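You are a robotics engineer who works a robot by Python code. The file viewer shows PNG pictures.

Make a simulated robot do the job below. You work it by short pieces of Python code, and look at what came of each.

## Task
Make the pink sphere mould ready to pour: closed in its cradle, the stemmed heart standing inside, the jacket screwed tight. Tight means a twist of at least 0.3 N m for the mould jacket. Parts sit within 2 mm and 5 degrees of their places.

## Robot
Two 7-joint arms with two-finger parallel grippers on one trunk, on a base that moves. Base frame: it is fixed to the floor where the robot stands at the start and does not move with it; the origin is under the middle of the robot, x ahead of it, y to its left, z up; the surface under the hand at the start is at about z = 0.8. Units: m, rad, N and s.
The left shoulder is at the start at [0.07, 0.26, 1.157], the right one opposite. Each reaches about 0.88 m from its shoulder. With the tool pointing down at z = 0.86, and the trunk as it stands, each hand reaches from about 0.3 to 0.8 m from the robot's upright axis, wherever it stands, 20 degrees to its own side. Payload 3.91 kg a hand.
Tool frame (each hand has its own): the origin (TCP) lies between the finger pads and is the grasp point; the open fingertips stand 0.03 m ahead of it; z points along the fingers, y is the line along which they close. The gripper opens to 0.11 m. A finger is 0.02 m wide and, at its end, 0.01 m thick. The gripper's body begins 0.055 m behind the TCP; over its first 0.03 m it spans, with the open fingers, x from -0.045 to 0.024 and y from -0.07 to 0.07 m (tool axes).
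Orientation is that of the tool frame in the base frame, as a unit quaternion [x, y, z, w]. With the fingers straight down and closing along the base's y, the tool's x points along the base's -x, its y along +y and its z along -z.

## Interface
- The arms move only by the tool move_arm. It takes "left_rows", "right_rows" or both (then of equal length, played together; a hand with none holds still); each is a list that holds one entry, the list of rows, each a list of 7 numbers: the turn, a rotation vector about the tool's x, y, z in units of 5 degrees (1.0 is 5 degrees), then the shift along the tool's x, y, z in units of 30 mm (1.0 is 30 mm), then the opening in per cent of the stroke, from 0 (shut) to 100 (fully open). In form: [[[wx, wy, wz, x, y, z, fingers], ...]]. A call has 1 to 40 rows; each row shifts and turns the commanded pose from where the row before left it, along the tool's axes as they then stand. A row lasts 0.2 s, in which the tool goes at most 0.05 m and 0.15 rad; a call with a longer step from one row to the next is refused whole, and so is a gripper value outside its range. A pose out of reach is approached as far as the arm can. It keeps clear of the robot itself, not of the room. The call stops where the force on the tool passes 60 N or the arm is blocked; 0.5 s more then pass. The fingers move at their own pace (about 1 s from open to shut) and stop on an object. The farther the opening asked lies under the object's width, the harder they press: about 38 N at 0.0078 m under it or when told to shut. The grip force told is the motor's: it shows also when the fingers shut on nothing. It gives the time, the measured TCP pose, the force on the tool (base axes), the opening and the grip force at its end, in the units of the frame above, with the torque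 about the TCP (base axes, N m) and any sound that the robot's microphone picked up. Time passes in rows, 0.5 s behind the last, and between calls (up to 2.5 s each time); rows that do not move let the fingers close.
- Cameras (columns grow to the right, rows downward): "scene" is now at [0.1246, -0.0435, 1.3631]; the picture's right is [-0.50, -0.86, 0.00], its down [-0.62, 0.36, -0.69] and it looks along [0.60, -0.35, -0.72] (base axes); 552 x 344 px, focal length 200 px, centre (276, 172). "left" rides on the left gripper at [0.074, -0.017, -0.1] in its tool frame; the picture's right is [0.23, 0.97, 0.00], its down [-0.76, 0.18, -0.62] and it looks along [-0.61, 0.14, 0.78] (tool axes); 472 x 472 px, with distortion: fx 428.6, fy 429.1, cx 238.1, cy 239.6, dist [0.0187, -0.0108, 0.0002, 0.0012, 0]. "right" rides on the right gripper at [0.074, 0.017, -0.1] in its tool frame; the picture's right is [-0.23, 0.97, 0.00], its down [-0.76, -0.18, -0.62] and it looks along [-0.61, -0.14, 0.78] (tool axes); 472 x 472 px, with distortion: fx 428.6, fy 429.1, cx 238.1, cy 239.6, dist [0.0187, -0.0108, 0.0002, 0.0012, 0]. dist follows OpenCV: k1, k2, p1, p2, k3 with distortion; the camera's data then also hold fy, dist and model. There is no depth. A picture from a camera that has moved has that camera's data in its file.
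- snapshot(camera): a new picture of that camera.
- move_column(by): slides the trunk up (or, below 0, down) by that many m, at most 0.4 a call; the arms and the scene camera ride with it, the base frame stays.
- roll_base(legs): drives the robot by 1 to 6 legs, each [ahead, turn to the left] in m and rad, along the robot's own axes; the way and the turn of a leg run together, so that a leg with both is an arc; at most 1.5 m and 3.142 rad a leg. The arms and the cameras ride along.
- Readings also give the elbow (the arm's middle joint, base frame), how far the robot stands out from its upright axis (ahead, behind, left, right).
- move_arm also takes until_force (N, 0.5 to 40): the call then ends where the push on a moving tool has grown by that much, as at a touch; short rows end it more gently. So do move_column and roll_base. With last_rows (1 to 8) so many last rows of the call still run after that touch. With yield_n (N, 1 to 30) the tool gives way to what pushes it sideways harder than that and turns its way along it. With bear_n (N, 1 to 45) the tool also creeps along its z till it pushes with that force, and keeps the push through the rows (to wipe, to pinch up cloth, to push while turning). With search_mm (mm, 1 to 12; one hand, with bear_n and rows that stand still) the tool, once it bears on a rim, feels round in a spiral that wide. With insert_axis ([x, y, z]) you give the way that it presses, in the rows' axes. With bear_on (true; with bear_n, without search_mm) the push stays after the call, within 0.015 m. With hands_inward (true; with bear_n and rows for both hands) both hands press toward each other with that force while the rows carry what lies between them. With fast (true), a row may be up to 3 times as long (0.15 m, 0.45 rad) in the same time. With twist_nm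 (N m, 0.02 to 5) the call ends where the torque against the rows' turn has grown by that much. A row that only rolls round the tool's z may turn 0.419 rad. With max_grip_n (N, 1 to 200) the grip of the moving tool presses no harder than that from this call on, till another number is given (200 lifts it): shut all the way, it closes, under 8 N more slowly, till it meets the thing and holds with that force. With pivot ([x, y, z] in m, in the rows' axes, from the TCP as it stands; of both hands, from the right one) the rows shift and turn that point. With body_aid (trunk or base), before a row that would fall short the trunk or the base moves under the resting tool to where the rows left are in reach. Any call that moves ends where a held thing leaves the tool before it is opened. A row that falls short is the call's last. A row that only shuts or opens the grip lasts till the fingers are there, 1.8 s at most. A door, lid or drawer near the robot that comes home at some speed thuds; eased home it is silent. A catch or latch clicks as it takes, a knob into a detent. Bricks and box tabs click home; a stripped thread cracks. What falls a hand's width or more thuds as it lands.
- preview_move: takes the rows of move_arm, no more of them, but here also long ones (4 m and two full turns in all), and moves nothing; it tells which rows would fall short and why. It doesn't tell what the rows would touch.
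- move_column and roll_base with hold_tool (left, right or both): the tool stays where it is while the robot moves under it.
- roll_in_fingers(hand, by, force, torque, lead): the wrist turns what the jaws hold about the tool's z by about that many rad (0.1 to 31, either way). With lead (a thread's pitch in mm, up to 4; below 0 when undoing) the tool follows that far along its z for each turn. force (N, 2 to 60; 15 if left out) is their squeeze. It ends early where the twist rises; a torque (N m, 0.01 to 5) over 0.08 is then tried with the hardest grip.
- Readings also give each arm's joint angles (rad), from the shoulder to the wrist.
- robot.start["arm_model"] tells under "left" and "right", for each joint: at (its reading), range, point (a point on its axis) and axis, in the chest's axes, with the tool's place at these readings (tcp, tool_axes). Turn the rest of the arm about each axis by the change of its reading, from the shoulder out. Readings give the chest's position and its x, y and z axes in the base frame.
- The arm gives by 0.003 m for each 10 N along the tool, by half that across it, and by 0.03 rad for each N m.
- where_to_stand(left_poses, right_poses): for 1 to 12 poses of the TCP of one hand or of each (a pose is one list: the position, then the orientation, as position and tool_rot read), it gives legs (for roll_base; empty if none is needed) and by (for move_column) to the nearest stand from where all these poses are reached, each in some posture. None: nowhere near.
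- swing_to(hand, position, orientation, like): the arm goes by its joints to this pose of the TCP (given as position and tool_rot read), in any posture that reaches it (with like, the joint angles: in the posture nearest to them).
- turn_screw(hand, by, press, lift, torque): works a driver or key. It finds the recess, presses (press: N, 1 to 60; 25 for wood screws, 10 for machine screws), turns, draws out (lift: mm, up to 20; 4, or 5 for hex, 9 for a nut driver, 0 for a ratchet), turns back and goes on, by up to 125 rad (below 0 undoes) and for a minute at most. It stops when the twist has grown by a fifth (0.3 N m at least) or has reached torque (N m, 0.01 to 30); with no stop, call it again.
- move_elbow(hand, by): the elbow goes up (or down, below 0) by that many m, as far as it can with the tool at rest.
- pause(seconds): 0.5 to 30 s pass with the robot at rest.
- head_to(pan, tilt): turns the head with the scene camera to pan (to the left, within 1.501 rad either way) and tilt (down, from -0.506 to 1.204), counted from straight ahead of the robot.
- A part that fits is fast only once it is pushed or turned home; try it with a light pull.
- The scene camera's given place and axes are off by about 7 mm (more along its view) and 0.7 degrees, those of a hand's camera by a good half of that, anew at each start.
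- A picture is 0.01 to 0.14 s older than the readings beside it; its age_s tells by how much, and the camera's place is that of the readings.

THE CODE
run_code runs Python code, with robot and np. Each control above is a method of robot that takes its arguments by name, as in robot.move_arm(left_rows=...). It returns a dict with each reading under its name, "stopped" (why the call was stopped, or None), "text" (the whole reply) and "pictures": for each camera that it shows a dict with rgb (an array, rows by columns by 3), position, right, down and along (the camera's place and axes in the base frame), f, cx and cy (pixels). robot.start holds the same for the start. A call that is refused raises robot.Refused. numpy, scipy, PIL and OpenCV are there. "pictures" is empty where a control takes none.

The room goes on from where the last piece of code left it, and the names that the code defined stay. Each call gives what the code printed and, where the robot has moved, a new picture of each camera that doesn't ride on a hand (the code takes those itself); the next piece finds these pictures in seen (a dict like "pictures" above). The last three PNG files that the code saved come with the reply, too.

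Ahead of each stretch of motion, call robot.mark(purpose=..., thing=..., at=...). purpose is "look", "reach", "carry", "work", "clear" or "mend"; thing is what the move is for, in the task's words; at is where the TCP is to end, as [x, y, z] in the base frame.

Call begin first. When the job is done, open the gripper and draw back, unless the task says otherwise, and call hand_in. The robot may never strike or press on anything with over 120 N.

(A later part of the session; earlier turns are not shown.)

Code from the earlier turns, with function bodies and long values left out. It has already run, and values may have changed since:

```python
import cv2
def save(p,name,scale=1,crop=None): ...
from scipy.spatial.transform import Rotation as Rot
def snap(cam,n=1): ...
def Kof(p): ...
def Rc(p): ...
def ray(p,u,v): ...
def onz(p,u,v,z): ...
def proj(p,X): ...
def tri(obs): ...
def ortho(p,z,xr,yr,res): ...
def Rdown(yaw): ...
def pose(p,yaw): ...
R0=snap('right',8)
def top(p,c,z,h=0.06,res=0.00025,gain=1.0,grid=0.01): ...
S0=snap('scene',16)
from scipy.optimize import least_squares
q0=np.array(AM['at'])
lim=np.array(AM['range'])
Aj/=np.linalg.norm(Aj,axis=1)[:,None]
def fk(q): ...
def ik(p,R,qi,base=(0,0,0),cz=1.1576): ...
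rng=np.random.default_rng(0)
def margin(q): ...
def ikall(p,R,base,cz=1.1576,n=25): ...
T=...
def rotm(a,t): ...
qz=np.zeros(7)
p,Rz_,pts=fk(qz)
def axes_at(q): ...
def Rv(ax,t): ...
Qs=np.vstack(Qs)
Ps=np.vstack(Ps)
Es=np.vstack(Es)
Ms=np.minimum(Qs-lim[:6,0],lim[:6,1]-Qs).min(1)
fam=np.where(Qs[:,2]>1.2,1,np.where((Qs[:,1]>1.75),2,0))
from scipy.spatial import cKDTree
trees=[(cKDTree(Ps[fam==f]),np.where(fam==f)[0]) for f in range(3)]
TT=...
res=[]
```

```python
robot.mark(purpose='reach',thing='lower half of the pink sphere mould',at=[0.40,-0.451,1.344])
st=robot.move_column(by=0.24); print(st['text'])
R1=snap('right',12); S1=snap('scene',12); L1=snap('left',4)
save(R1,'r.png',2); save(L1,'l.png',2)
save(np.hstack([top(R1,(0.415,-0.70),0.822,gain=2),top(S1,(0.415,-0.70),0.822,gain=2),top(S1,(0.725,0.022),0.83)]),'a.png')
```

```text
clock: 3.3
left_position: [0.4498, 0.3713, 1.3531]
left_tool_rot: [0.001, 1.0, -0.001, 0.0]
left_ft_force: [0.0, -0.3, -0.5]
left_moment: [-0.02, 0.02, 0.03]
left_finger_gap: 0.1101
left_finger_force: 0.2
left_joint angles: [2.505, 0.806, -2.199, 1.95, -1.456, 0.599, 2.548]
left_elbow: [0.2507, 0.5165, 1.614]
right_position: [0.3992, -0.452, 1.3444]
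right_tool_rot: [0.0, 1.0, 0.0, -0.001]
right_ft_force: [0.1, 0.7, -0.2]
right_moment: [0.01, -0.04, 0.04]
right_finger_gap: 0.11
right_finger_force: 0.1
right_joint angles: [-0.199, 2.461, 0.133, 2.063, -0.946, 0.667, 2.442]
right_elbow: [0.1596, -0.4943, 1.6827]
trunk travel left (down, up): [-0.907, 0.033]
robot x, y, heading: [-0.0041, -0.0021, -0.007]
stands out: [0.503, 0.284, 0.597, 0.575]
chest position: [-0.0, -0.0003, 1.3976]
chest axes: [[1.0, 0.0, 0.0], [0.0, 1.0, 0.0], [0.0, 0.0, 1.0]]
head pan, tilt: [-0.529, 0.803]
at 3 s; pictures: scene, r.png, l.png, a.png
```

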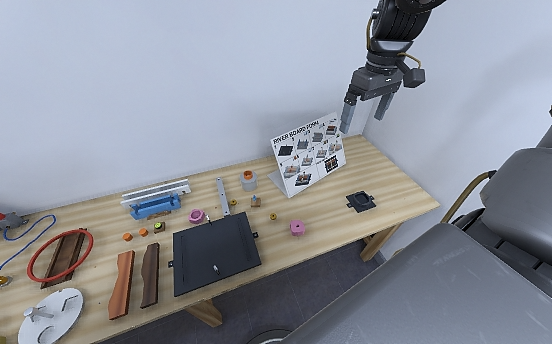

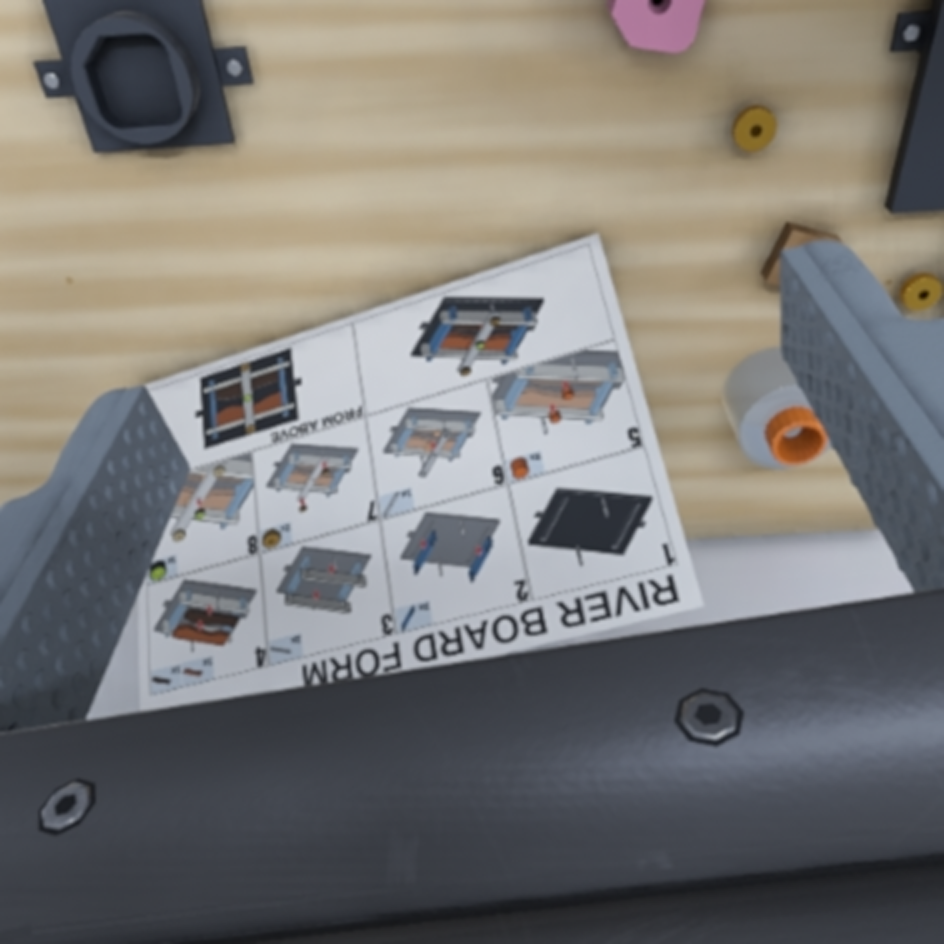

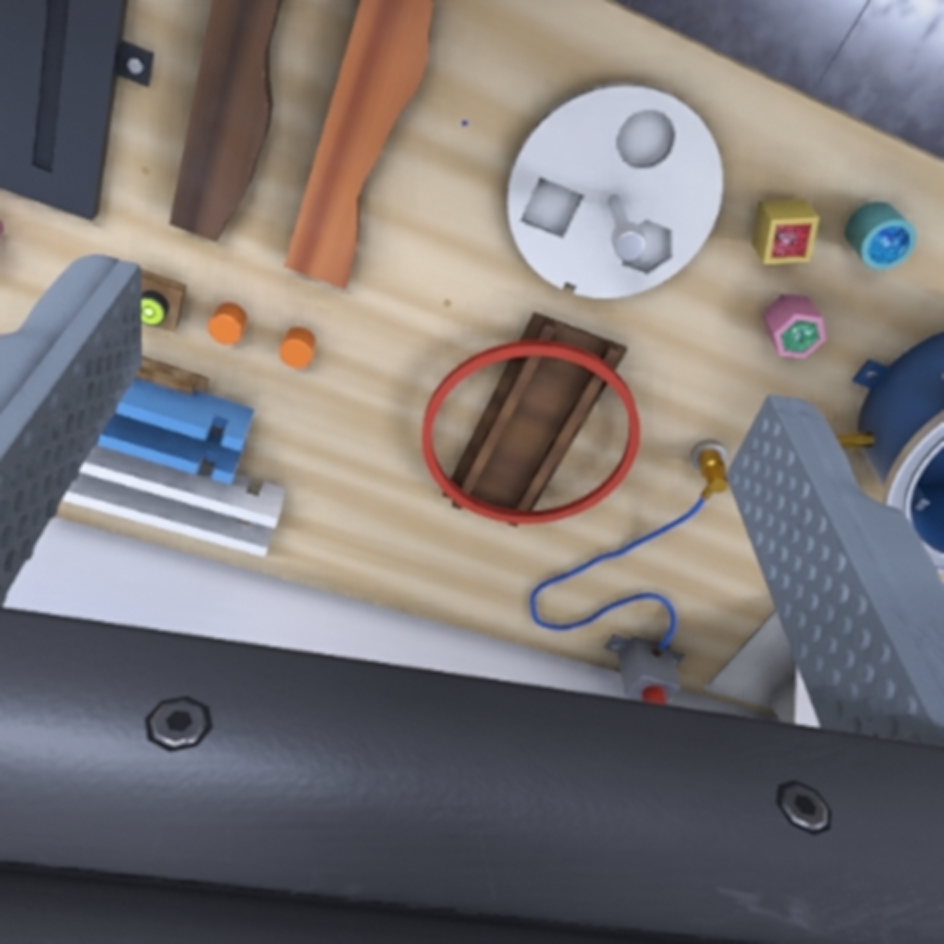

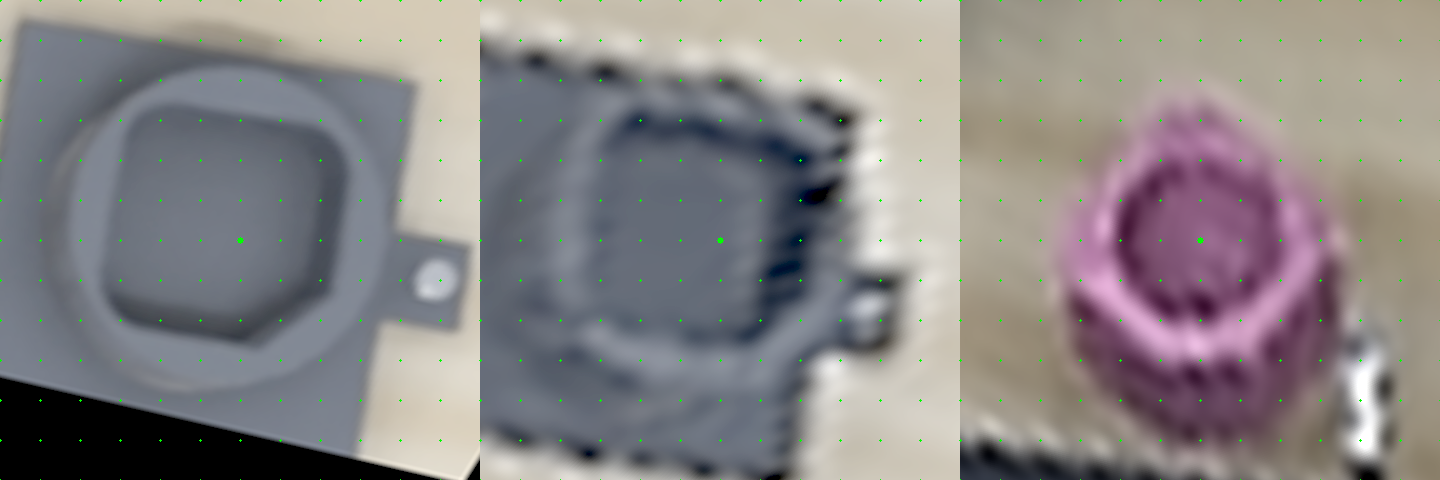

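```python
robot.mark(purpose='reach',thing='lower half of the pink sphere mould',at=[0.608,-0.274,1.344])
st=robot.roll_base(legs=[[0.08,0.35]]); print(st['text'])
R2=snap('right',12); S2=snap('scene',12)
save(R2,'r.png',2); save(S2,'s.png',5,(140,120,420,280))
print('card top',tri([(S0,270,83),(S1,271,140),(R1,352,303)]))
print('jacket top',tri([(S0,242,132),(S1,247.5,172.5),(R1,399,221)]))
```

```text
clock: 5.3
left_position: [0.3756, 0.5185, 1.3546]
left_tool_rot: [-0.172, 0.985, -0.001, -0.001]
left_ft_force: [0.0, 0.3, -0.1]
left_moment: [-0.02, 0.01, -0.03]
left_finger_gap: 0.1101
left_finger_force: 0.0
left_joint angles: [2.506, 0.806, -2.197, 1.948, -1.459, 0.6, 2.545]
left_elbow: [0.1407, 0.5836, 1.6119]
right_position: [0.6078, -0.2747, 1.3445]
right_tool_rot: [-0.173, 0.985, 0.0, -0.001]
right_ft_force: [0.1, -0.1, -0.6]
right_moment: [-0.01, -0.03, 0.01]
right_finger_gap: 0.11
right_finger_force: 0.1
right_joint angles: [-0.197, 2.461, 0.133, 2.063, -0.946, 0.668, 2.443]
right_elbow: [0.3947, -0.3972, 1.6817]
trunk travel left (down, up): [-0.907, 0.033]
robot x, y, heading: [0.0776, 0.0107, 0.343]
stands out: [0.504, 0.284, 0.598, 0.574]
chest position: [0.078, 0.0154, 1.3973]
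chest axes: [[0.9407, 0.3392, -0.0008], [-0.3392, 0.9407, -0.0007], [0.0005, 0.001, 1.0]]
head pan, tilt: [-0.529, 0.803]
card top (array([ 0.7468, -0.3842,  1.0722]), [array([0.3, 1.1]), array([ 0.4, -0.1]), array([2.4, 2.7])])
jacket top (array([ 0.7892, -0.2717,  0.8821]), [array([0.4, 0.8]), array([0.7, 0.7]), array([2.6, 4.5])])
at 5 s; pictures: scene, r.png, s.png
```

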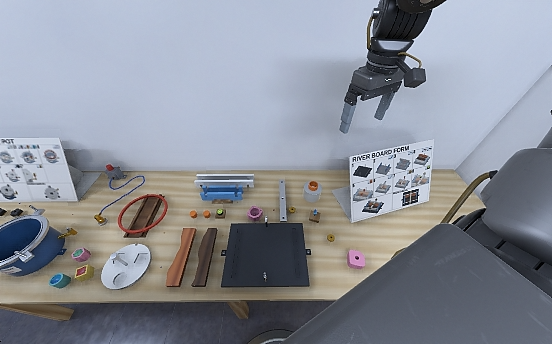

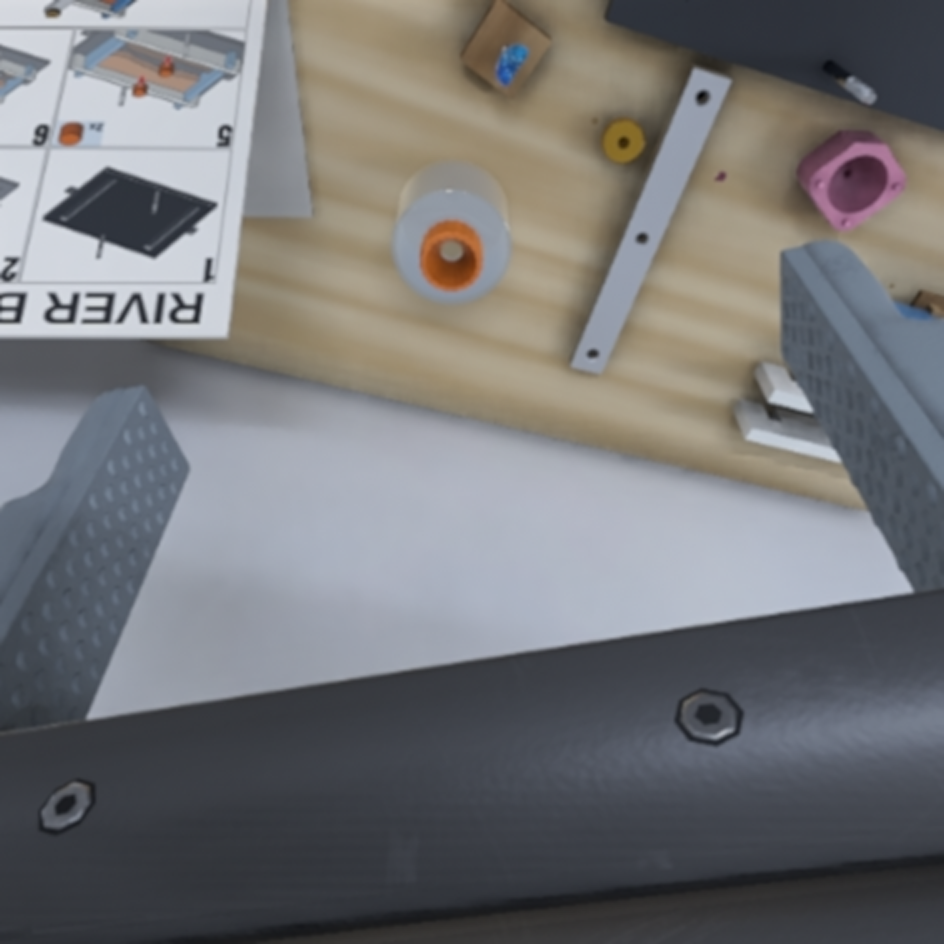

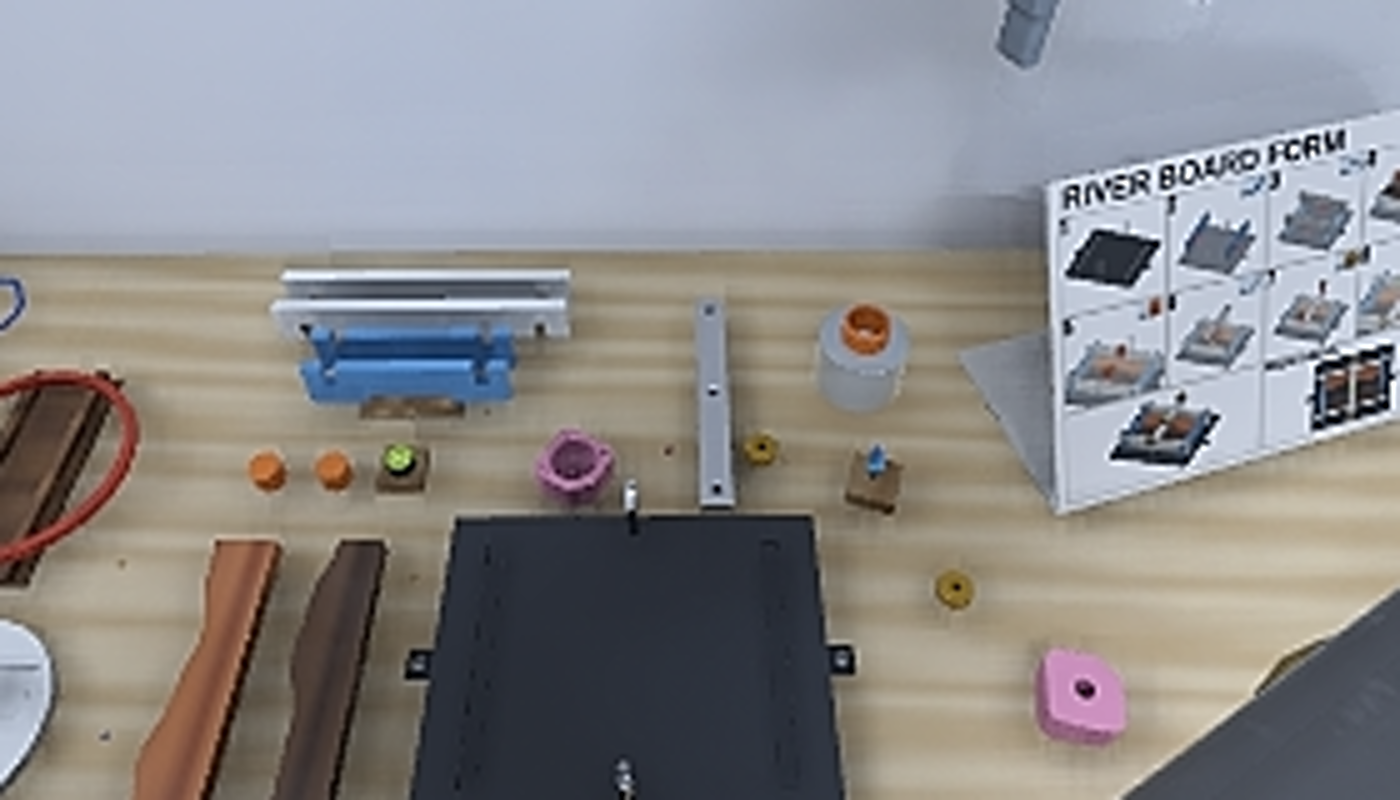

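```python
save(np.hstack([top(R2,(0.725,0.022),0.83),top(R2,(0.665,-0.245),0.84,h=0.03,res=0.000125),top(R2,(0.785,-0.27),0.885)]),'a.png')
save(R2,'b.png',10,(385,20,465,125))
save(R2,'c.png',14,(225,0,285,55))
print('stud base',onz(R2,414.5,33,0.812),onz(S0,194.5,189,0.812))
print('stud top',tri([(R2,435,48.5),(S0,188.5,174),(S2,266,217)]))
print('key far',tri([(R2,422,111),(S0,174,172)]))
print('key r',tri([(R2,409.5,92.5),(S0,183.5,174)]))
print('key l',tri([(R2,447.5,93),(S0,168,180)]))
print('jacket top',tri([(S0,242,131.5),(S2,313,184),(R1,399,221),(R2,225.5,130)]))
print('heart top',tri([(S0,249.3,157),(S2,315,210.5),(R2,255,34)]))
```

```text
stud base [ 0.6482 -0.0298  0.812 ] [ 0.6571 -0.0209  0.812 ]
stud top (array([ 0.6486, -0.0254,  0.8894]), [array([3.2, 1. ]), array([1.1, 1.1]), array([ 0.4, -0.9])])
key far (array([0.7465, 0.0169, 0.836 ]), [array([3.4, 2.6]), array([1.8, 0.5])])
key r (array([ 0.7233, -0.0101,  0.8325]), [array([3.1, 2.5]), array([1.6, 0.4])])
key l (array([0.7172, 0.0429, 0.8353]), [array([3.5, 2.6]), array([1.9, 0.5])])
jacket top (array([ 0.7848, -0.2717,  0.8837]), [array([0.8, 1.5]), array([ 0.6, -0.2]), array([3. , 2.9]), array([0.1, 0.6])])
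heart top (array([ 0.6644, -0.2443,  0.8533]), [array([0.6, 0.8]), array([ 0.2, -0.9]), array([2., 0.])])
at 5 s; pictures: a.png, b.png, c.png
```

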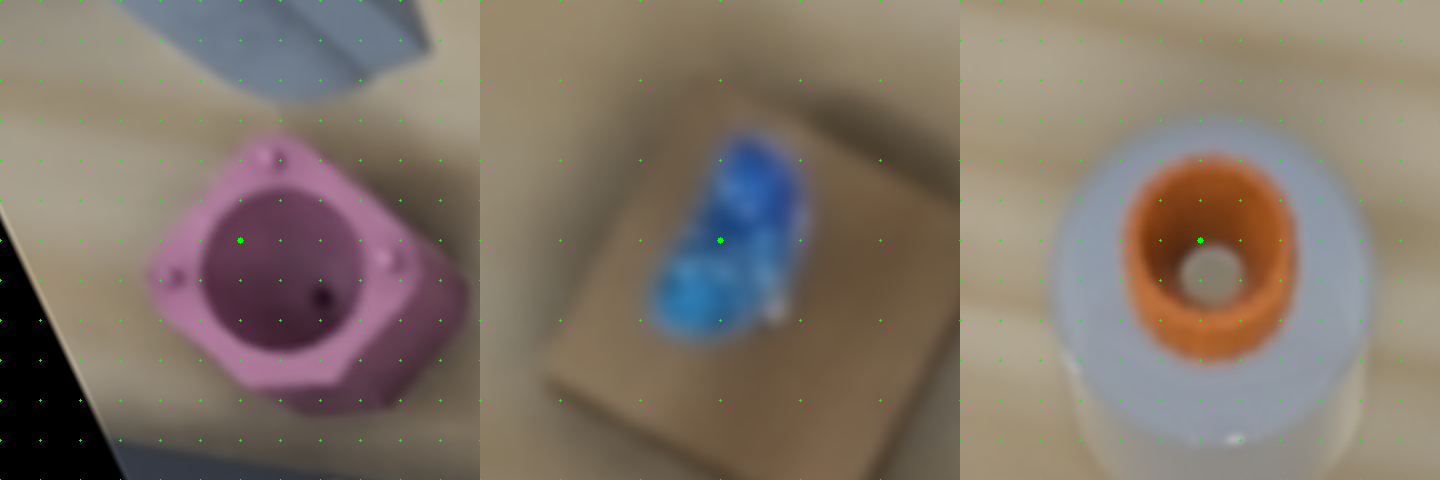

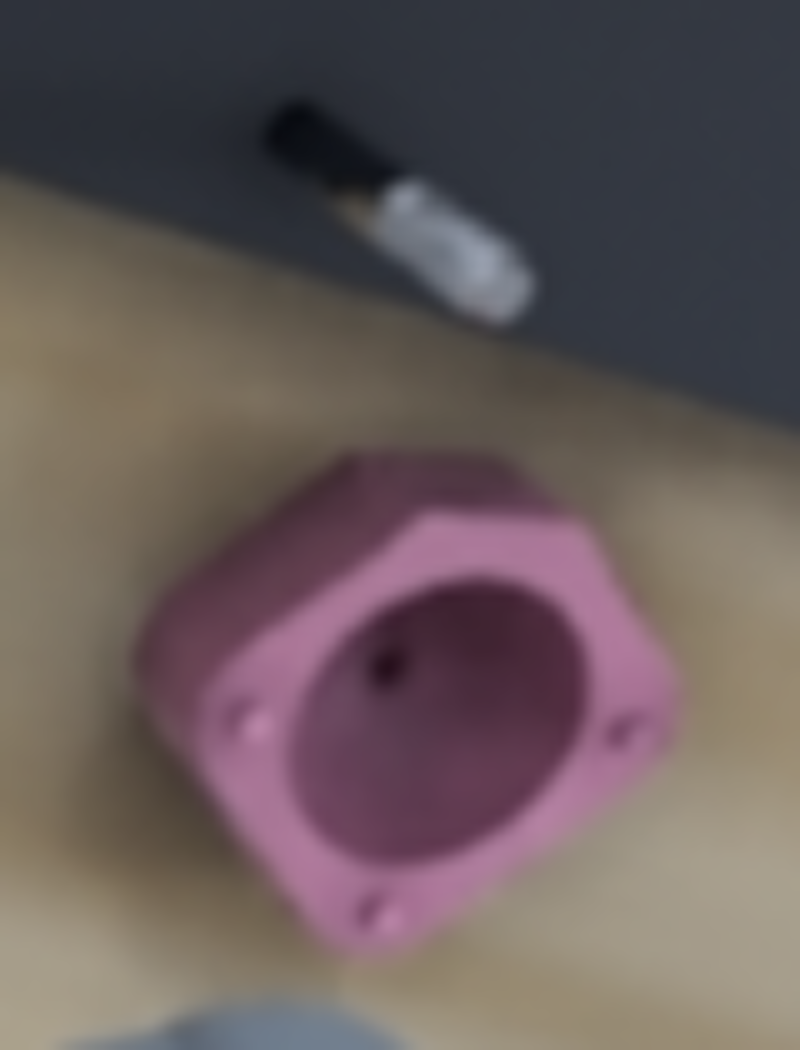

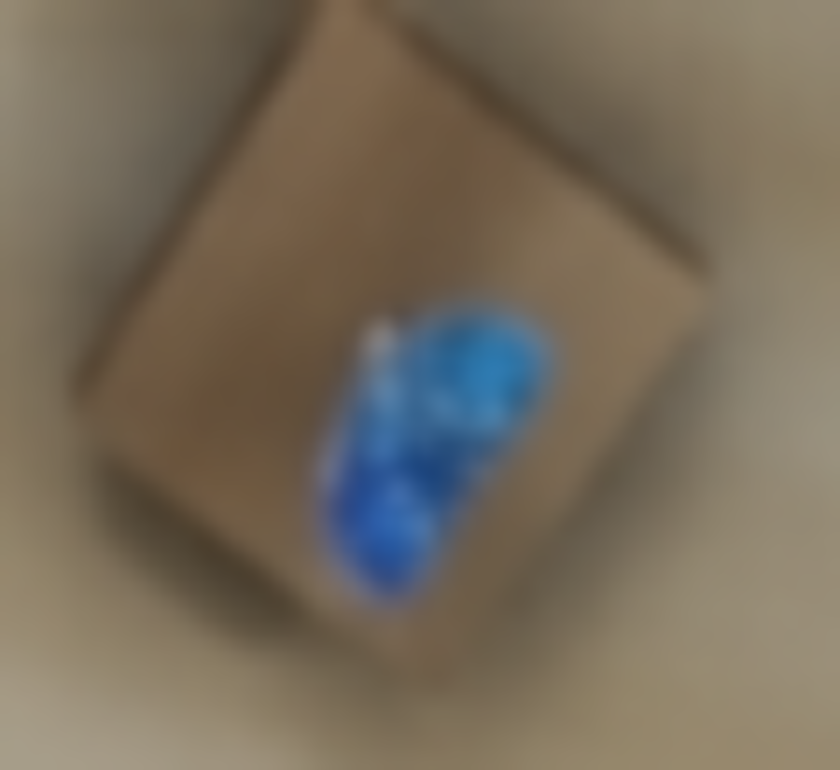

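```python
for p in (R0,R1,R2): print(p['position'],Rc(p).ravel())
print(st['right_position'],st['right_tool_rot'],type(st['right_tool_rot']))
def tool(st): return np.array(st['right_position'],float),Rot.from_quat(st['right_tool_rot'])
tp,tR=tool(st)
print(tR.inv().apply(R2['position']-tp), Rc(R2)@tR.as_matrix())
for x in (-0.01,0.01):
  for y in (-0.055,0.055): print(x,y,proj(R2,tp+tR.apply([x,y,0.03])))
save(R2,'a.png',10,(40,180,110,250)); save(R2,'b.png',10,(375,110,445,195))
def rows_between(p0,R0_,p1,R1_,g0,g1=None,n=None,v=0.045,w=0.14):
    if g1 is None:g1=g0
    rv=(R1_*R0_.inv()).as_rotvec(); d=np.array(p1)-p0
    if n is None: n=int(max(1,np.ceil(max(np.linalg.norm(d)/v,np.linalg.norm(rv)/w))))
    return [(p0+d*(i/n),Rot.from_rotvec(rv*i/n)*R0_,g0+(g1-g0)*i/n) for i in range(1,n+1)]
def torows(p0,R0_,way):
    rows=[]
    for p,R,g in way:
        rows.append([*map(float,(R0_.inv()*R).as_rotvec()/np.radians(5)),*map(float,R0_.inv().apply(np.array(p)-p0)/0.03),float(np.clip(g/0.11*100,0,100))]); p0=np.array(p);R0_=R
    return rows
way=rows_between(tp,tR,[0.70,0.0,1.02],Rdown(48),0.11)
print(robot.preview_move(right_rows=[torows(tp,tR,way)])['text'])
BASE=(0.078,0.0154,0.346);CZ=1.3973
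for p,y in [([0.70,0.0,1.02],48),([0.718,0.012,0.85],48),([0.418,-0.697,0.86],80)]:
    o=ikall(p,Rdown(y),BASE,CZ,40); print(p)
    for q,el in sorted(o,key=lambda x:-margin(x[0]).min())[:6]: print('  ',q.round(2),margin(q).min().round(2),el.round(2))
```

```text
[ 0.3245 -0.4338  1.2051] [ 0.2258  0.9742  0.0003  0.7617 -0.1767  0.6234  0.6073 -0.1406 -0.7819]
[ 0.3246 -0.4348  1.4431] [ 0.2276  0.9737 -0.001   0.7632 -0.1776  0.6213  0.6049 -0.1421 -0.7836]
[ 0.5319 -0.2828  1.4444] [-0.1164  0.9932 -0.0018  0.7773  0.0923  0.6223  0.6183  0.071  -0.7827]
[0.6078, -0.2747, 1.3445] [-0.173, 0.985, 0.0, -0.001] <class 'list'>
[ 0.0743  0.0183 -0.0997] [[-0.229   0.9734  0.0017]
 [-0.761  -0.1779 -0.6239]
 [-0.607  -0.1442  0.7815]]
-0.01 -0.055 [[101.907  229.7471]]
-0.01 0.055 [[399.6111 171.4459]]
0.01 -0.055 [[ 77.8576 185.6272]]
0.01 0.055 [[399.6855 116.7291]]
right hand would fall short: row 7, 8, 9, 10 (row 7: joint 1, 2 at its end (1 is at the shoulder); short by 0.008 m and 0.0 rad; another posture of the arm reaches the last pose; with body_aid the robot looks for a place from which the rows are in reach)
[0.7, 0.0, 1.02]
   [ 1.55  0.4  -1.98  1.38 -1.16  0.06  2.07] 0.31 [ 0.61 -0.2   1.38]
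   [ 1.52  0.41 -1.91  1.36 -1.21  0.02  2.04] 0.25 [ 0.61 -0.2   1.37]
   [ 1.48  0.42 -1.83  1.35 -1.26 -0.01  2.02] 0.2 [ 0.61 -0.2   1.36]
   [ 1.35  0.43 -1.55  1.29 -1.45 -0.17  1.93] 0.02 [ 0.6  -0.21  1.32]
   [ 1.78  0.23 -2.55  1.47 -0.66  0.29  2.35] 0.02 [ 0.6  -0.15  1.45]
   [ 1.35  0.43 -1.55  1.29 -1.45 -0.17  1.93] 0.02 [ 0.6  -0.21  1.32]
[0.718, 0.012, 0.85]
   [ 0.72  0.11 -0.24  0.7  -0.94 -1.27  0.55] 0.51 [ 0.5  -0.15  1.13]
   [ 0.74  0.12 -0.29  0.68 -0.98 -1.23  0.61] 0.48 [ 0.5  -0.15  1.14]
   [ 1.18  0.16 -1.96  0.67 -0.99  0.08  1.69] 0.48 [ 0.57 -0.12  1.24]
   [ 1.17  0.16 -1.95  0.67 -0.99  0.08  1.68] 0.47 [ 0.57 -0.12  1.24]
   [ 0.65  0.07 -0.13  0.79 -0.79 -1.38  0.35] 0.47 [ 0.48 -0.14  1.12]
   [ 0.65  0.06 -0.12  0.8  -0.76 -1.39  0.32] 0.47 [ 0.48 -0.14  1.11]
[0.418, -0.697, 0.86]
   [ 0.25  1.44 -1.86  1.03  0.04  0.42  0.57] 0.7 [ 0.37 -0.55  1.32]
   [-0.51  1.41 -0.8   1.02 -0.27  0.4   0.3 ] 0.64 [ 0.34 -0.56  1.32]
   [-0.12  0.62  1.61  0.87 -0.86 -1.45 -1.8 ] 0.56 [ 0.28 -0.45  1.11]
   [-0.63  1.38 -0.58  1.   -0.38  0.38  0.21] 0.53 [ 0.33 -0.56  1.31]
   [-0.66  1.14  0.18  0.82 -0.96  0.08 -0.39] 0.49 [ 0.28 -0.55  1.26]
   [ 0.    0.52  1.56  1.03 -0.05 -1.56 -2.56] 0.44 [ 0.31 -0.41  1.09]
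at 5 s; pictures: scene, a.png, b.png
```

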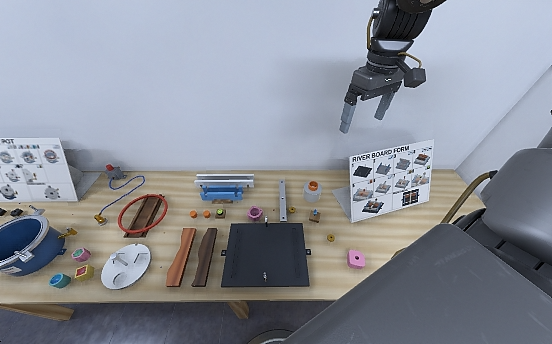

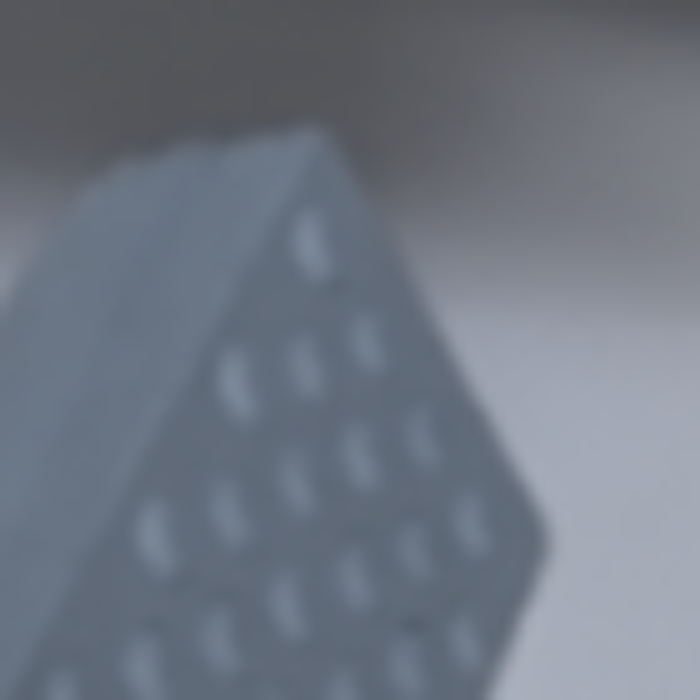

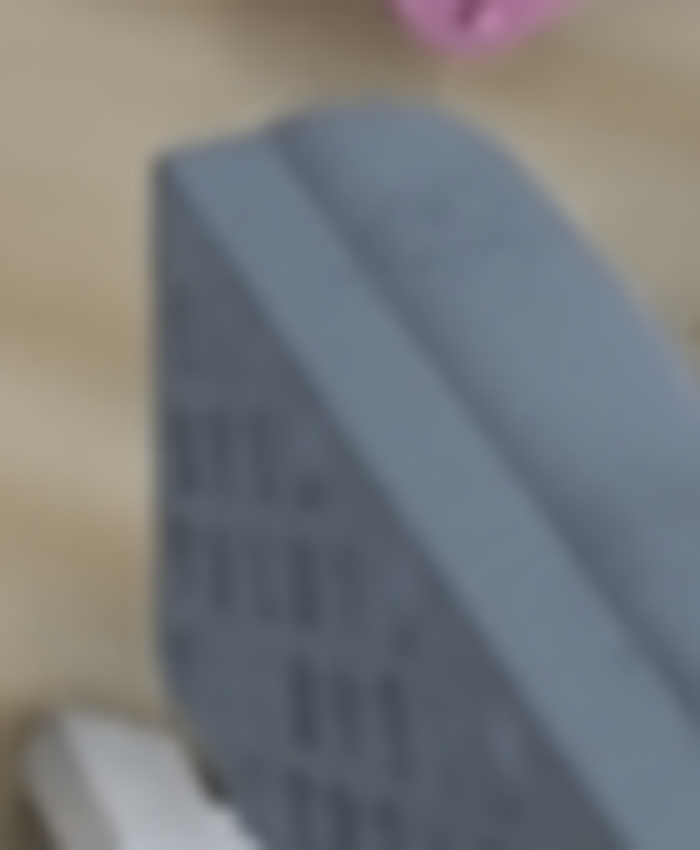

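```python
def fkw(q):
    B=Rot.from_euler('z',BASE[2]).as_matrix();o=np.array([BASE[0],BASE[1],CZ]); a,b,pts=fk(q); return B@a+o,B@b,[B@x+o for x in pts]
qa=np.array(st['right_joint angles']); qb,e1,e2,el=ik([0.718,0.012,1.02],Rdown(48),np.array([1.55,0.4,-2.05,1.38,-1.1,0.06,2.07]),BASE,CZ); print(qb,e1)
for t in np.linspace(0,1,11):
    a,b,pts=fkw(qa+(qb-qa)*t); print(a.round(3),b[:,2].round(2),pts[3].round(2))
```

```text
[ 1.5707  0.3377 -2.0435  1.2655 -1.117   0.1371  2.0385] 1.1146570984159e-06
[ 0.606 -0.274  1.344] [-0.  0. -1.] [ 0.39 -0.4   1.68]
[ 0.617 -0.345  1.321] [ 0.07  0.16 -0.98] [ 0.37 -0.47  1.63]
[ 0.619 -0.389  1.267] [ 0.1   0.3  -0.95] [ 0.35 -0.53  1.56]
[ 0.621 -0.396  1.193] [ 0.1   0.43 -0.9 ] [ 0.36 -0.55  1.48]
[ 0.625 -0.362  1.116] [ 0.04  0.53 -0.85] [ 0.38 -0.55  1.4 ]
[ 0.631 -0.297  1.051] [-0.05  0.58 -0.81] [ 0.42 -0.53  1.34]
[ 0.636 -0.217  1.006] [-0.15  0.58 -0.8 ] [ 0.47 -0.48  1.3 ]
[ 0.641 -0.137  0.981] [-0.24  0.51 -0.82] [ 0.53 -0.41  1.28]
[ 0.651 -0.071  0.973] [-0.27  0.38 -0.89] [ 0.57 -0.34  1.29]
[ 0.675 -0.022  0.984] [-0.2   0.19 -0.96] [ 0.6  -0.26  1.33]
[0.718 0.012 1.02 ] [ 0.  0. -1.] [ 0.61 -0.17  1.38]
at 5 s; pictures: none, as the robot has not moved
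```

```python
robot.mark(purpose='reach',thing='lower half of the pink sphere mould',at=[0.718,0.012,0.85])
CP=np.array([0.712,0.006,1.02]);CR=Rdown(48);CG=0.11
st=robot.swing_to(hand='right',position=list(CP),orientation=list(CR.as_quat()),like=list(map(float,qb)))
def brief(st):
    p,R=tool(st); e=(R*Rdown(0).inv()).as_euler('zyx',degrees=True)
    print('t',st['clock'],'stopped:',st['stopped'],'| pos',p,'yaw,ry,rx',e.round(2),'F',st['right_ft_force'],'M',st['right_moment'],'gap',st['right_finger_gap'],st['right_finger_force'],'q',st['right_joint angles'],'elbow',st['right_elbow'],'chest',st['chest position'])
    known=('clock','left_','right_','trunk','robot x','stands','chest','head')
    for l in st['text'].split('\n'):
        if not l.startswith(known): print('  >>',l)
brief(st)
R3=snap('right',12); save(R3,'r.png',2); print(R3['position'])
save(top(R3,(0.718,0.012),0.83,h=0.05,res=0.000125),'a.png')
ST={'R3':st}
```

```text
t 10.6 stopped: None | pos [0.7132 0.0053 1.0189] yaw,ry,rx [48.05  0.09  0.21] F [-0.5, 0.2, 0.4] M [0.01, -0.01, -0.01] gap 0.11 0.0 q [1.588, 0.354, -2.07, 1.319, -1.091, 0.134, 2.073] elbow [0.6121, -0.1844, 1.3891] chest [0.0784, 0.014, 1.396]
[ 0.6496 -0.0375  1.1176]
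at 11 s; pictures: scene, r.png, a.png
```

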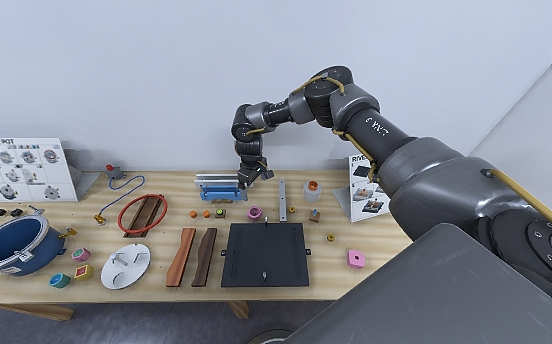

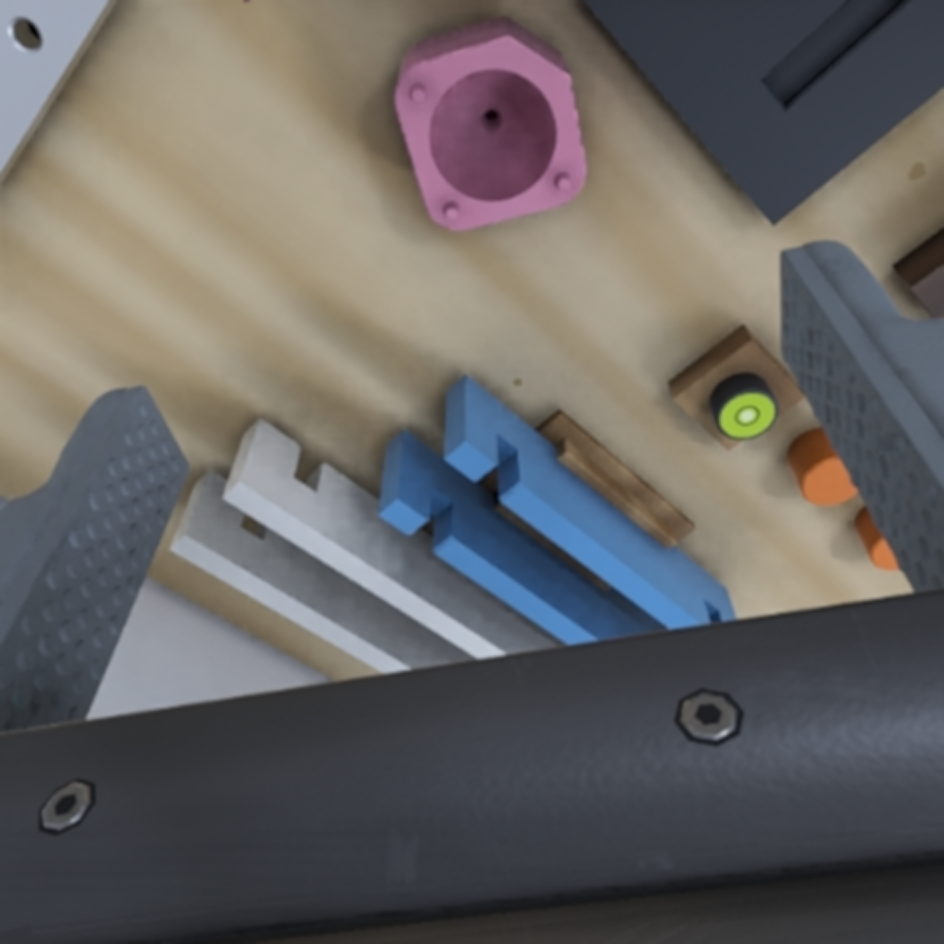

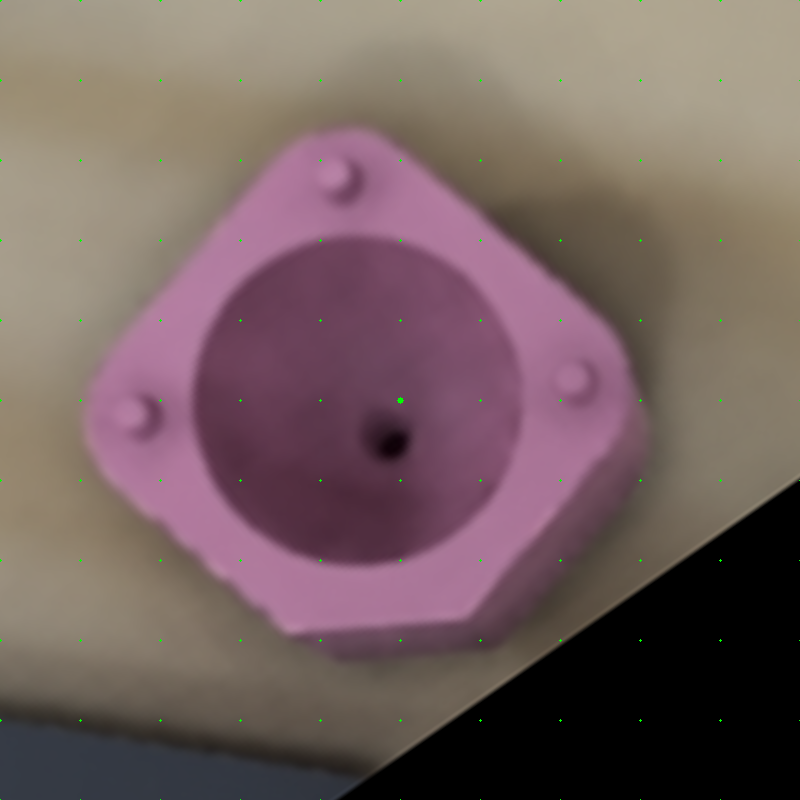

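```python
from scipy.ndimage import map_coordinates, gaussian_filter
# nominal mount: camera looks at TCP-ish; estimate from readings
mt=np.array([0.074,0.017,-0.1])
al=np.array([-0.607,-0.1415,0.782]);al/=np.linalg.norm(al); rt=np.cross(al,[0,0,1]);rt/=np.linalg.norm(rt); dn=np.cross(al,rt)
MR=np.array([rt,dn,al]); print(MR)
for p,s in ((R0,robot.start),(R3,ST['R3'])):
    tp,tR=tool(s); print(tR.inv().apply(p['position']-tp),(Rc(p)@tR.as_matrix()).ravel())
def toolof(p):
    R=Rot.from_matrix(Rc(p).T@MR); return p['position']-R.apply(mt),R
def camat(p,tp,tR,m):
    q=dict(p); q['position']=tp+tR.apply(mt+m[:3]); M=(tR*Rot.from_rotvec(m[3:6])).as_matrix()@MR.T
    q['right'],q['down'],q['along']=M.T; return q
def fix(p,m,nz=np.zeros(6)):
    tp,tR=toolof(p); return camat(p,tp+nz[:3],Rot.from_rotvec(nz[3:])*tR,m)
def match(pa,pb,X,n,h=0.012,res=0.0004,srch=0.012):
    n=np.array(n,float);n/=np.linalg.norm(n);e1=np.cross(n,[1,0.1,0]);e1/=np.linalg.norm(e1);e2=np.cross(n,e1)
    def patch(p,hh):
        k=int(round(hh/res));g=np.arange(-k,k+1)*res;A,B=np.meshgrid(g,g);P=X+A.reshape(-1,1)*e1+B.reshape(-1,1)*e2
        uv=proj(p,P).astype(np.float32);return cv2.remap(p['rgb'],uv[:,0].reshape(A.shape),uv[:,1].reshape(A.shape),cv2.INTER_CUBIC).astype(np.float32),k
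    a,ka=patch(pa,h);b,kb=patch(pb,h+srch);c=cv2.matchTemplate(b,a,cv2.TM_CCOEFF_NORMED);_,mx,_,(i,j)=cv2.minMaxLoc(c)
    if not(0<i<c.shape[1]-1 and 0<j<c.shape[0]-1): return None,None,0
    di=0.5*(c[j,i-1]-c[j,i+1])/(c[j,i-1]-2*c[j,i]+c[j,i+1]);dj=0.5*(c[j-1,i]-c[j+1,i])/(c[j-1,i]-2*c[j,i]+c[j+1,i])
    X2=X+(i+di-(kb-ka))*res*e1+(j+dj-(kb-ka))*res*e2
    return proj(pa,X)[0],proj(pb,X2)[0],mx
V={'R0':R0,'R1':R1,'R2':R2,'R3':R3}
c0=np.array([0.6054,-0.4003,0.8047]);cn=np.cross(np.array([0.7468,-0.3842,1.0722])-c0,np.array([0.655,-0.83,0.8047])-c0);cn/=np.linalg.norm(cn)
def oncard(p,u,v):
    r=ray(p,u,v);return p['position']+r*((c0-p['position'])@cn)/(r@cn)
PT=[]
def addpt(a,b,u,v,z,h=0.012,name=''):
    X=oncard(V[a],u,v) if z=='card' else onz(V[a],u,v,z)
    ua,ub,mx=match(V[a],V[b],X,cn if z=='card' else [0,0,1],h)
    print(name,a,b,ua,ub,round(mx,2))
    if mx>0.8: PT.append((name,X,[(a,ua),(b,ub)]))
for u,v in [(240,270),(90,305),(150,325),(320,298)][:3]: addpt('R0','R1',u,v,'card',0.02 if v<320 else 0.012,'card')
addpt('R0','R1',62,97,0.805,0.01,'screw');addpt('R0','R1',66,145,0.805,0.01,'platecorner')
for u,v in [(283,195),(258,234),(300,260),(320,295),(260,305),(250,240)]: addpt('R1','R2',u,v,'card',0.018,'card')
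addpt('R1','R2',462,147,0.81,0.008,'nut2')
addpt('R3','R2',13,17,0.81,0.006,'barhole');addpt('R3','R2',246,68,0.83,0.024,'lower');addpt('R3','R2',259,191,0.80,0.006,'crumb')
```

```text
[[-0.227   0.9739  0.    ]
 [-0.7616 -0.1775 -0.6233]
 [-0.607  -0.1415  0.782 ]]
[ 0.075   0.0175 -0.1007] [-0.2258  0.9742 -0.0003 -0.7617 -0.1767 -0.6234 -0.6073 -0.1406  0.7819]
[ 0.0742  0.0191 -0.0988] [-0.2283  0.9736  0.0007 -0.7616 -0.1781 -0.6229 -0.6064 -0.1427  0.7823]
card R0 R1 [239.9676 269.9976] [238.6903 166.0513] 0.97
card R0 R1 [ 89.9572 304.9934] [128.2816 198.017 ] 0.99
card R0 R1 [149.9616 324.9979] [173.4673 207.4533] 0.95
screw R0 R1 [61.949  96.9806] [116.8127  33.8766] 0.96
platecorner R0 R1 [ 65.9507 144.9831] [116.3513  70.826 ] 0.99
card R1 R2 [283.0237 195.0311] [83.1638 33.0143] 0.98
card R1 R2 [258.0357 234.0233] [33.2589 66.5638] 0.99
card R1 R2 [300.0291 260.027 ] [ 71.7247 107.2553] 0.98
card R1 R2 [320.029  295.0258] [ 78.8692 150.771 ] 0.99
card R1 R2 [260.046  305.0161] [-13.6731 134.4622] 0.28
card R1 R2 [250.0385 240.0215] [20.1779 70.5263] 0.99
nut2 R1 R2 [461.9661 147.067 ] [311.8754  71.1064] 0.99
barhole R3 R2 [13.0434 17.0318] [320.3642 119.0026] 0.94
lower R3 R2 [246.0446  68.0303] [427.9771  91.6419] 0.95
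crumb R3 R2 [259.0439 190.9992] [446.1673 142.2764] 0.64
at 11 s; pictures: none, as the robot has not moved
```

```python
mt=np.array([0.0743,0.0173,-0.1])
TIP=[((0.01,-0.055,0.03),(71.5,191.8)),((-0.01,-0.055,0.03),(94.8,233.8)),((0.01,0.055,0.03),(390.0,125.3)),((-0.01,0.055,0.03),(390.3,177.5))]
def rays(p,uv):
    K,d=Kof(p);x=cv2.undistortPoints(np.array(uv,float).reshape(-1,1,2),K,d).reshape(-1,2);return np.c_[x,np.ones(len(x))]@Rc(p)
def loc(xy,x,y,th):
    c,s=np.cos(np.radians(th)),np.sin(np.radians(th));d=xy-[x,y];return np.c_[d[:,0]*c+d[:,1]*s,-d[:,0]*s+d[:,1]*c]
# shapes: ('sq',x,y,z,th(chamfer dir),a,r,c) ('ci',x,y,z,r)
def sdf(sh,xy):
    if sh[0]=='ci': return np.hypot(xy[:,0]-sh[1],xy[:,1]-sh[2])-sh[4]
    _,x,y,z,th,a,r,c=sh; l=loc(xy,x,y,th-45);q=np.abs(l)-(a/2-r)
    d=np.linalg.norm(np.maximum(q,0),axis=1)+np.minimum(q.max(1),0)-r
    return np.maximum(d,(l[:,0]+l[:,1])/np.sqrt(2)-c)
def outline(sh,n=120,a0=0,a1=360):
    t=np.radians(np.linspace(a0,a1,n,endpoint=False));D=np.c_[np.cos(t),np.sin(t)];lo=np.zeros(n);hi=np.full(n,0.2)
    for i in range(30):
        m=(lo+hi)/2;s=sdf(sh,D*m[:,None]+sh[1:3]);lo=np.where(s<0,m,lo);hi=np.where(s<0,hi,m)
    xy=D*lo[:,None]+sh[1:3];e=1e-5
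    N=np.c_[sdf(sh,xy+[e,0])-sdf(sh,xy-[e,0]),sdf(sh,xy+[0,e])-sdf(sh,xy-[0,e])];N/=np.linalg.norm(N,axis=1)[:,None]
    return np.c_[xy,np.full(n,sh[3])],np.c_[N,np.zeros(n)]
def edges(p,sh,a0=0,a1=360,n=None,w=3,thr=1.5):
    n=n or int((a1-a0)/4);P,N=outline(sh,n,a0,a1);uv=proj(p,P);T=np.cross([0,0,1],N);t=proj(p,P+T*1e-4)-uv;t/=np.linalg.norm(t,axis=1)[:,None];nn=np.c_[t[:,1],-t[:,0]]
    s=np.arange(-w-1,w+1.01,0.2);out=[];im=p['rgb'].astype(float)
    for a,b,tt in zip(uv,nn,t):
        if min(a)<w+1 or max(a)>470-w: continue
        pr=0
        for k in (-1,0,1):
            q=a+s[:,None]*b+k*tt;pr=pr+np.stack([map_coordinates(im[...,c],[q[:,1],q[:,0]],order=1) for c in range(3)],1)/3
        g=np.linalg.norm(gaussian_filter(pr,(3,0),order=(1,0),mode='nearest'),axis=1)*5;g=g[5:-5];i=g.argmax()
        if 0<i<len(g)-1 and g[i]>thr:
            di=0.5*(g[i-1]-g[i+1])/(g[i-1]-2*g[i]+g[i+1]);out.append(a+(s[5+i]+0.2*di)*b)
    return np.array(out).reshape(-1,2)
def eres(p,sh,uv):
    r=rays(p,uv);t=(sh[3]-p['position'][2])/r[:,2];X=p['position']+r*t[:,None];return sdf(sh,X[:,:2])*p['f']/t
def draw(p,shs=(),pts=(),sc=3,crop=None,gain=1):
    im=cv2.resize(p['rgb'],None,fx=sc,fy=sc,interpolation=cv2.INTER_CUBIC)
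    if gain!=1: im=(255*(im/255.)**(1/gain)).astype(np.uint8)
    for sh in shs:
        uv=(proj(p,outline(sh,90)[0])+0.5)*sc-0.5
        for a in uv: cv2.circle(im,(int(round(a[0])),int(round(a[1]))),1,(0,255,0),-1)
    for a in pts:
        a=(np.array(a)+0.5)*sc-0.5;cv2.circle(im,(int(round(a[0])),int(round(a[1]))),1,(255,255,0),-1)
    if crop: im=im[crop[1]*sc:crop[3]*sc,crop[0]*sc:crop[2]*sc]
    return im
PAR=dict(lx=0.718,ly=0.0172,lz=0.83,lth=184.,a=0.055,r=0.01,c=0.0285,rc=0.0205,fw=0.01)
SH={'lo':lambda P:('sq',P['lx'],P['ly'],P['lz'],P['lth'],P['a'],P['r'],P['c']),'lc':lambda P:('ci',P['lx'],P['ly'],P['lz'],P['rc'])}
ED={}
for k in SH: ED['R3',k]=edges(R3,SH[k](PAR))
P2=dict(PAR,lx=0.7177,ly=0.0113)
for k in SH: ED['R2',k]=edges(R2,SH[k](P2),w=2)
M=np.zeros(6);NZ={}
def bundle(free,verbose=True):
    global M
    vs=list(V);x0=np.r_[M,np.concatenate([NZ.get(v,np.zeros(6)) for v in vs]),[PAR[k] for k in free],np.concatenate([p[1] for p in PT])]
    def unp(x):
        nz={v:x[6+6*i:12+6*i] for i,v in enumerate(vs)};o=6+6*len(vs);return x[:6],nz,dict(PAR,**dict(zip(free,x[o:o+len(free)]))),x[o+len(free):].reshape(-1,3)
    def f(x,parts=False):
        m,nz,P,X=unp(x);C={v:fix(V[v],m,nz[v]) for v in vs};r={}
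        r['prior']=np.r_[m[:3]/0.003,m[3:]/0.005,(P['fw']-0.01)/0.0005]
        r['nz']=np.concatenate([np.r_[nz[v][:3]/0.0006,nz[v][3:]/0.0015] for v in vs])
        c=camat(R0,np.zeros(3),Rot.identity(),m);r['tip']=(proj(c,[(np.sign(t[0][0])*P['fw'],t[0][1],t[0][2]) for t in TIP])-[t[1] for t in TIP]).ravel()/0.7
        r['pt']=np.concatenate([(proj(C[v],X[i])[0]-uv)/0.4 for i,p in enumerate(PT) for v,uv in p[2]])
        for (v,k),uv in ED.items():
            e=eres(C[v],SH[k](P),uv)/0.6; r[v,k]=e/(1+(e/1.0)**2)**0.25
        return r if parts else np.concatenate(list(r.values()))
    s=least_squares(f,x0,x_scale='jac');m,nz,P,X=unp(s.x);M=m;NZ.update(nz);PAR.update(P)
    for i,p in enumerate(PT): PT[i]=(p[0],X[i],p[2])
    sd=np.sqrt(np.diag(np.linalg.pinv(s.jac.T@s.jac)));o=6+6*len(vs)
    if verbose:
        print('M',M,'sd',sd[:6]);print({k:(round(float(P[k]),4),round(float(sd[o+i]),4)) for i,k in enumerate(free)})
        print({k:round(float(np.sqrt(np.mean(v**2))),2) for k,v in f(s.x,True).items()})
def cam(v): return fix(V[v],M,NZ.get(v,np.zeros(6)))
bundle(list(PAR)); print(NZ)
for p in PT: print(p[0],p[1])
save(draw(cam('R3'),[SH[k](PAR) for k in SH],np.vstack([ED['R3',k] for k in SH]),7,(180,0,310,130)),'a.png')
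```

```text
M [ 0.0021  0.0026  0.0006 -0.005  -0.0031 -0.0045] sd [0.0004 0.0004 0.0003 0.002  0.0023 0.0018]
{'lx': (0.7145, 0.0009), 'ly': (0.0199, 0.0009), 'lz': (0.8274, 0.0017), 'lth': (184.9762, 0.3119), 'a': (0.0558, 0.0003), 'r': (0.0121, 0.0004), 'c': (0.0285, 0.0002), 'rc': (0.0208, 0.0001), 'fw': (0.0097, 0.0001)}
{'prior': 0.73, 'nz': 0.39, 'tip': 0.26, 'pt': 0.14, ('R3', 'lo'): 0.42, ('R3', 'lc'): 0.24, ('R2', 'lo'): 0.37, ('R2', 'lc'): 0.23}
{'R0': array([-0.0002, -0.0004, -0.    , -0.0007,  0.0003, -0.0009]), 'R1': array([ 0.0003,  0.0002,  0.0001,  0.0009, -0.0011,  0.0005]), 'R2': array([-0.0002,  0.0002, -0.0001,  0.0006,  0.0008,  0.    ]), 'R3': array([ 0.0001, -0.    ,  0.    , -0.0003, -0.0004,  0.0002])}
card [ 0.6415 -0.5003  0.8508]
card [ 0.6611 -0.6917  0.8455]
card [ 0.673  -0.6132  0.8821]
screw [ 0.4302 -0.6239  0.8044]
platecorner [ 0.4769 -0.6446  0.8018]
card [ 0.6723 -0.4408  0.9078]
card [ 0.7024 -0.4862  0.9506]
card [ 0.7237 -0.4335  0.9978]
card [ 0.7488 -0.4158  1.0444]
card [ 0.7067 -0.4992  0.9556]
nut2 [ 0.7093 -0.1501  0.8139]
barhole [ 0.7801 -0.1191  0.807 ]
lower [0.7144 0.0199 0.8264]
at 11 s; pictures: a.png
```

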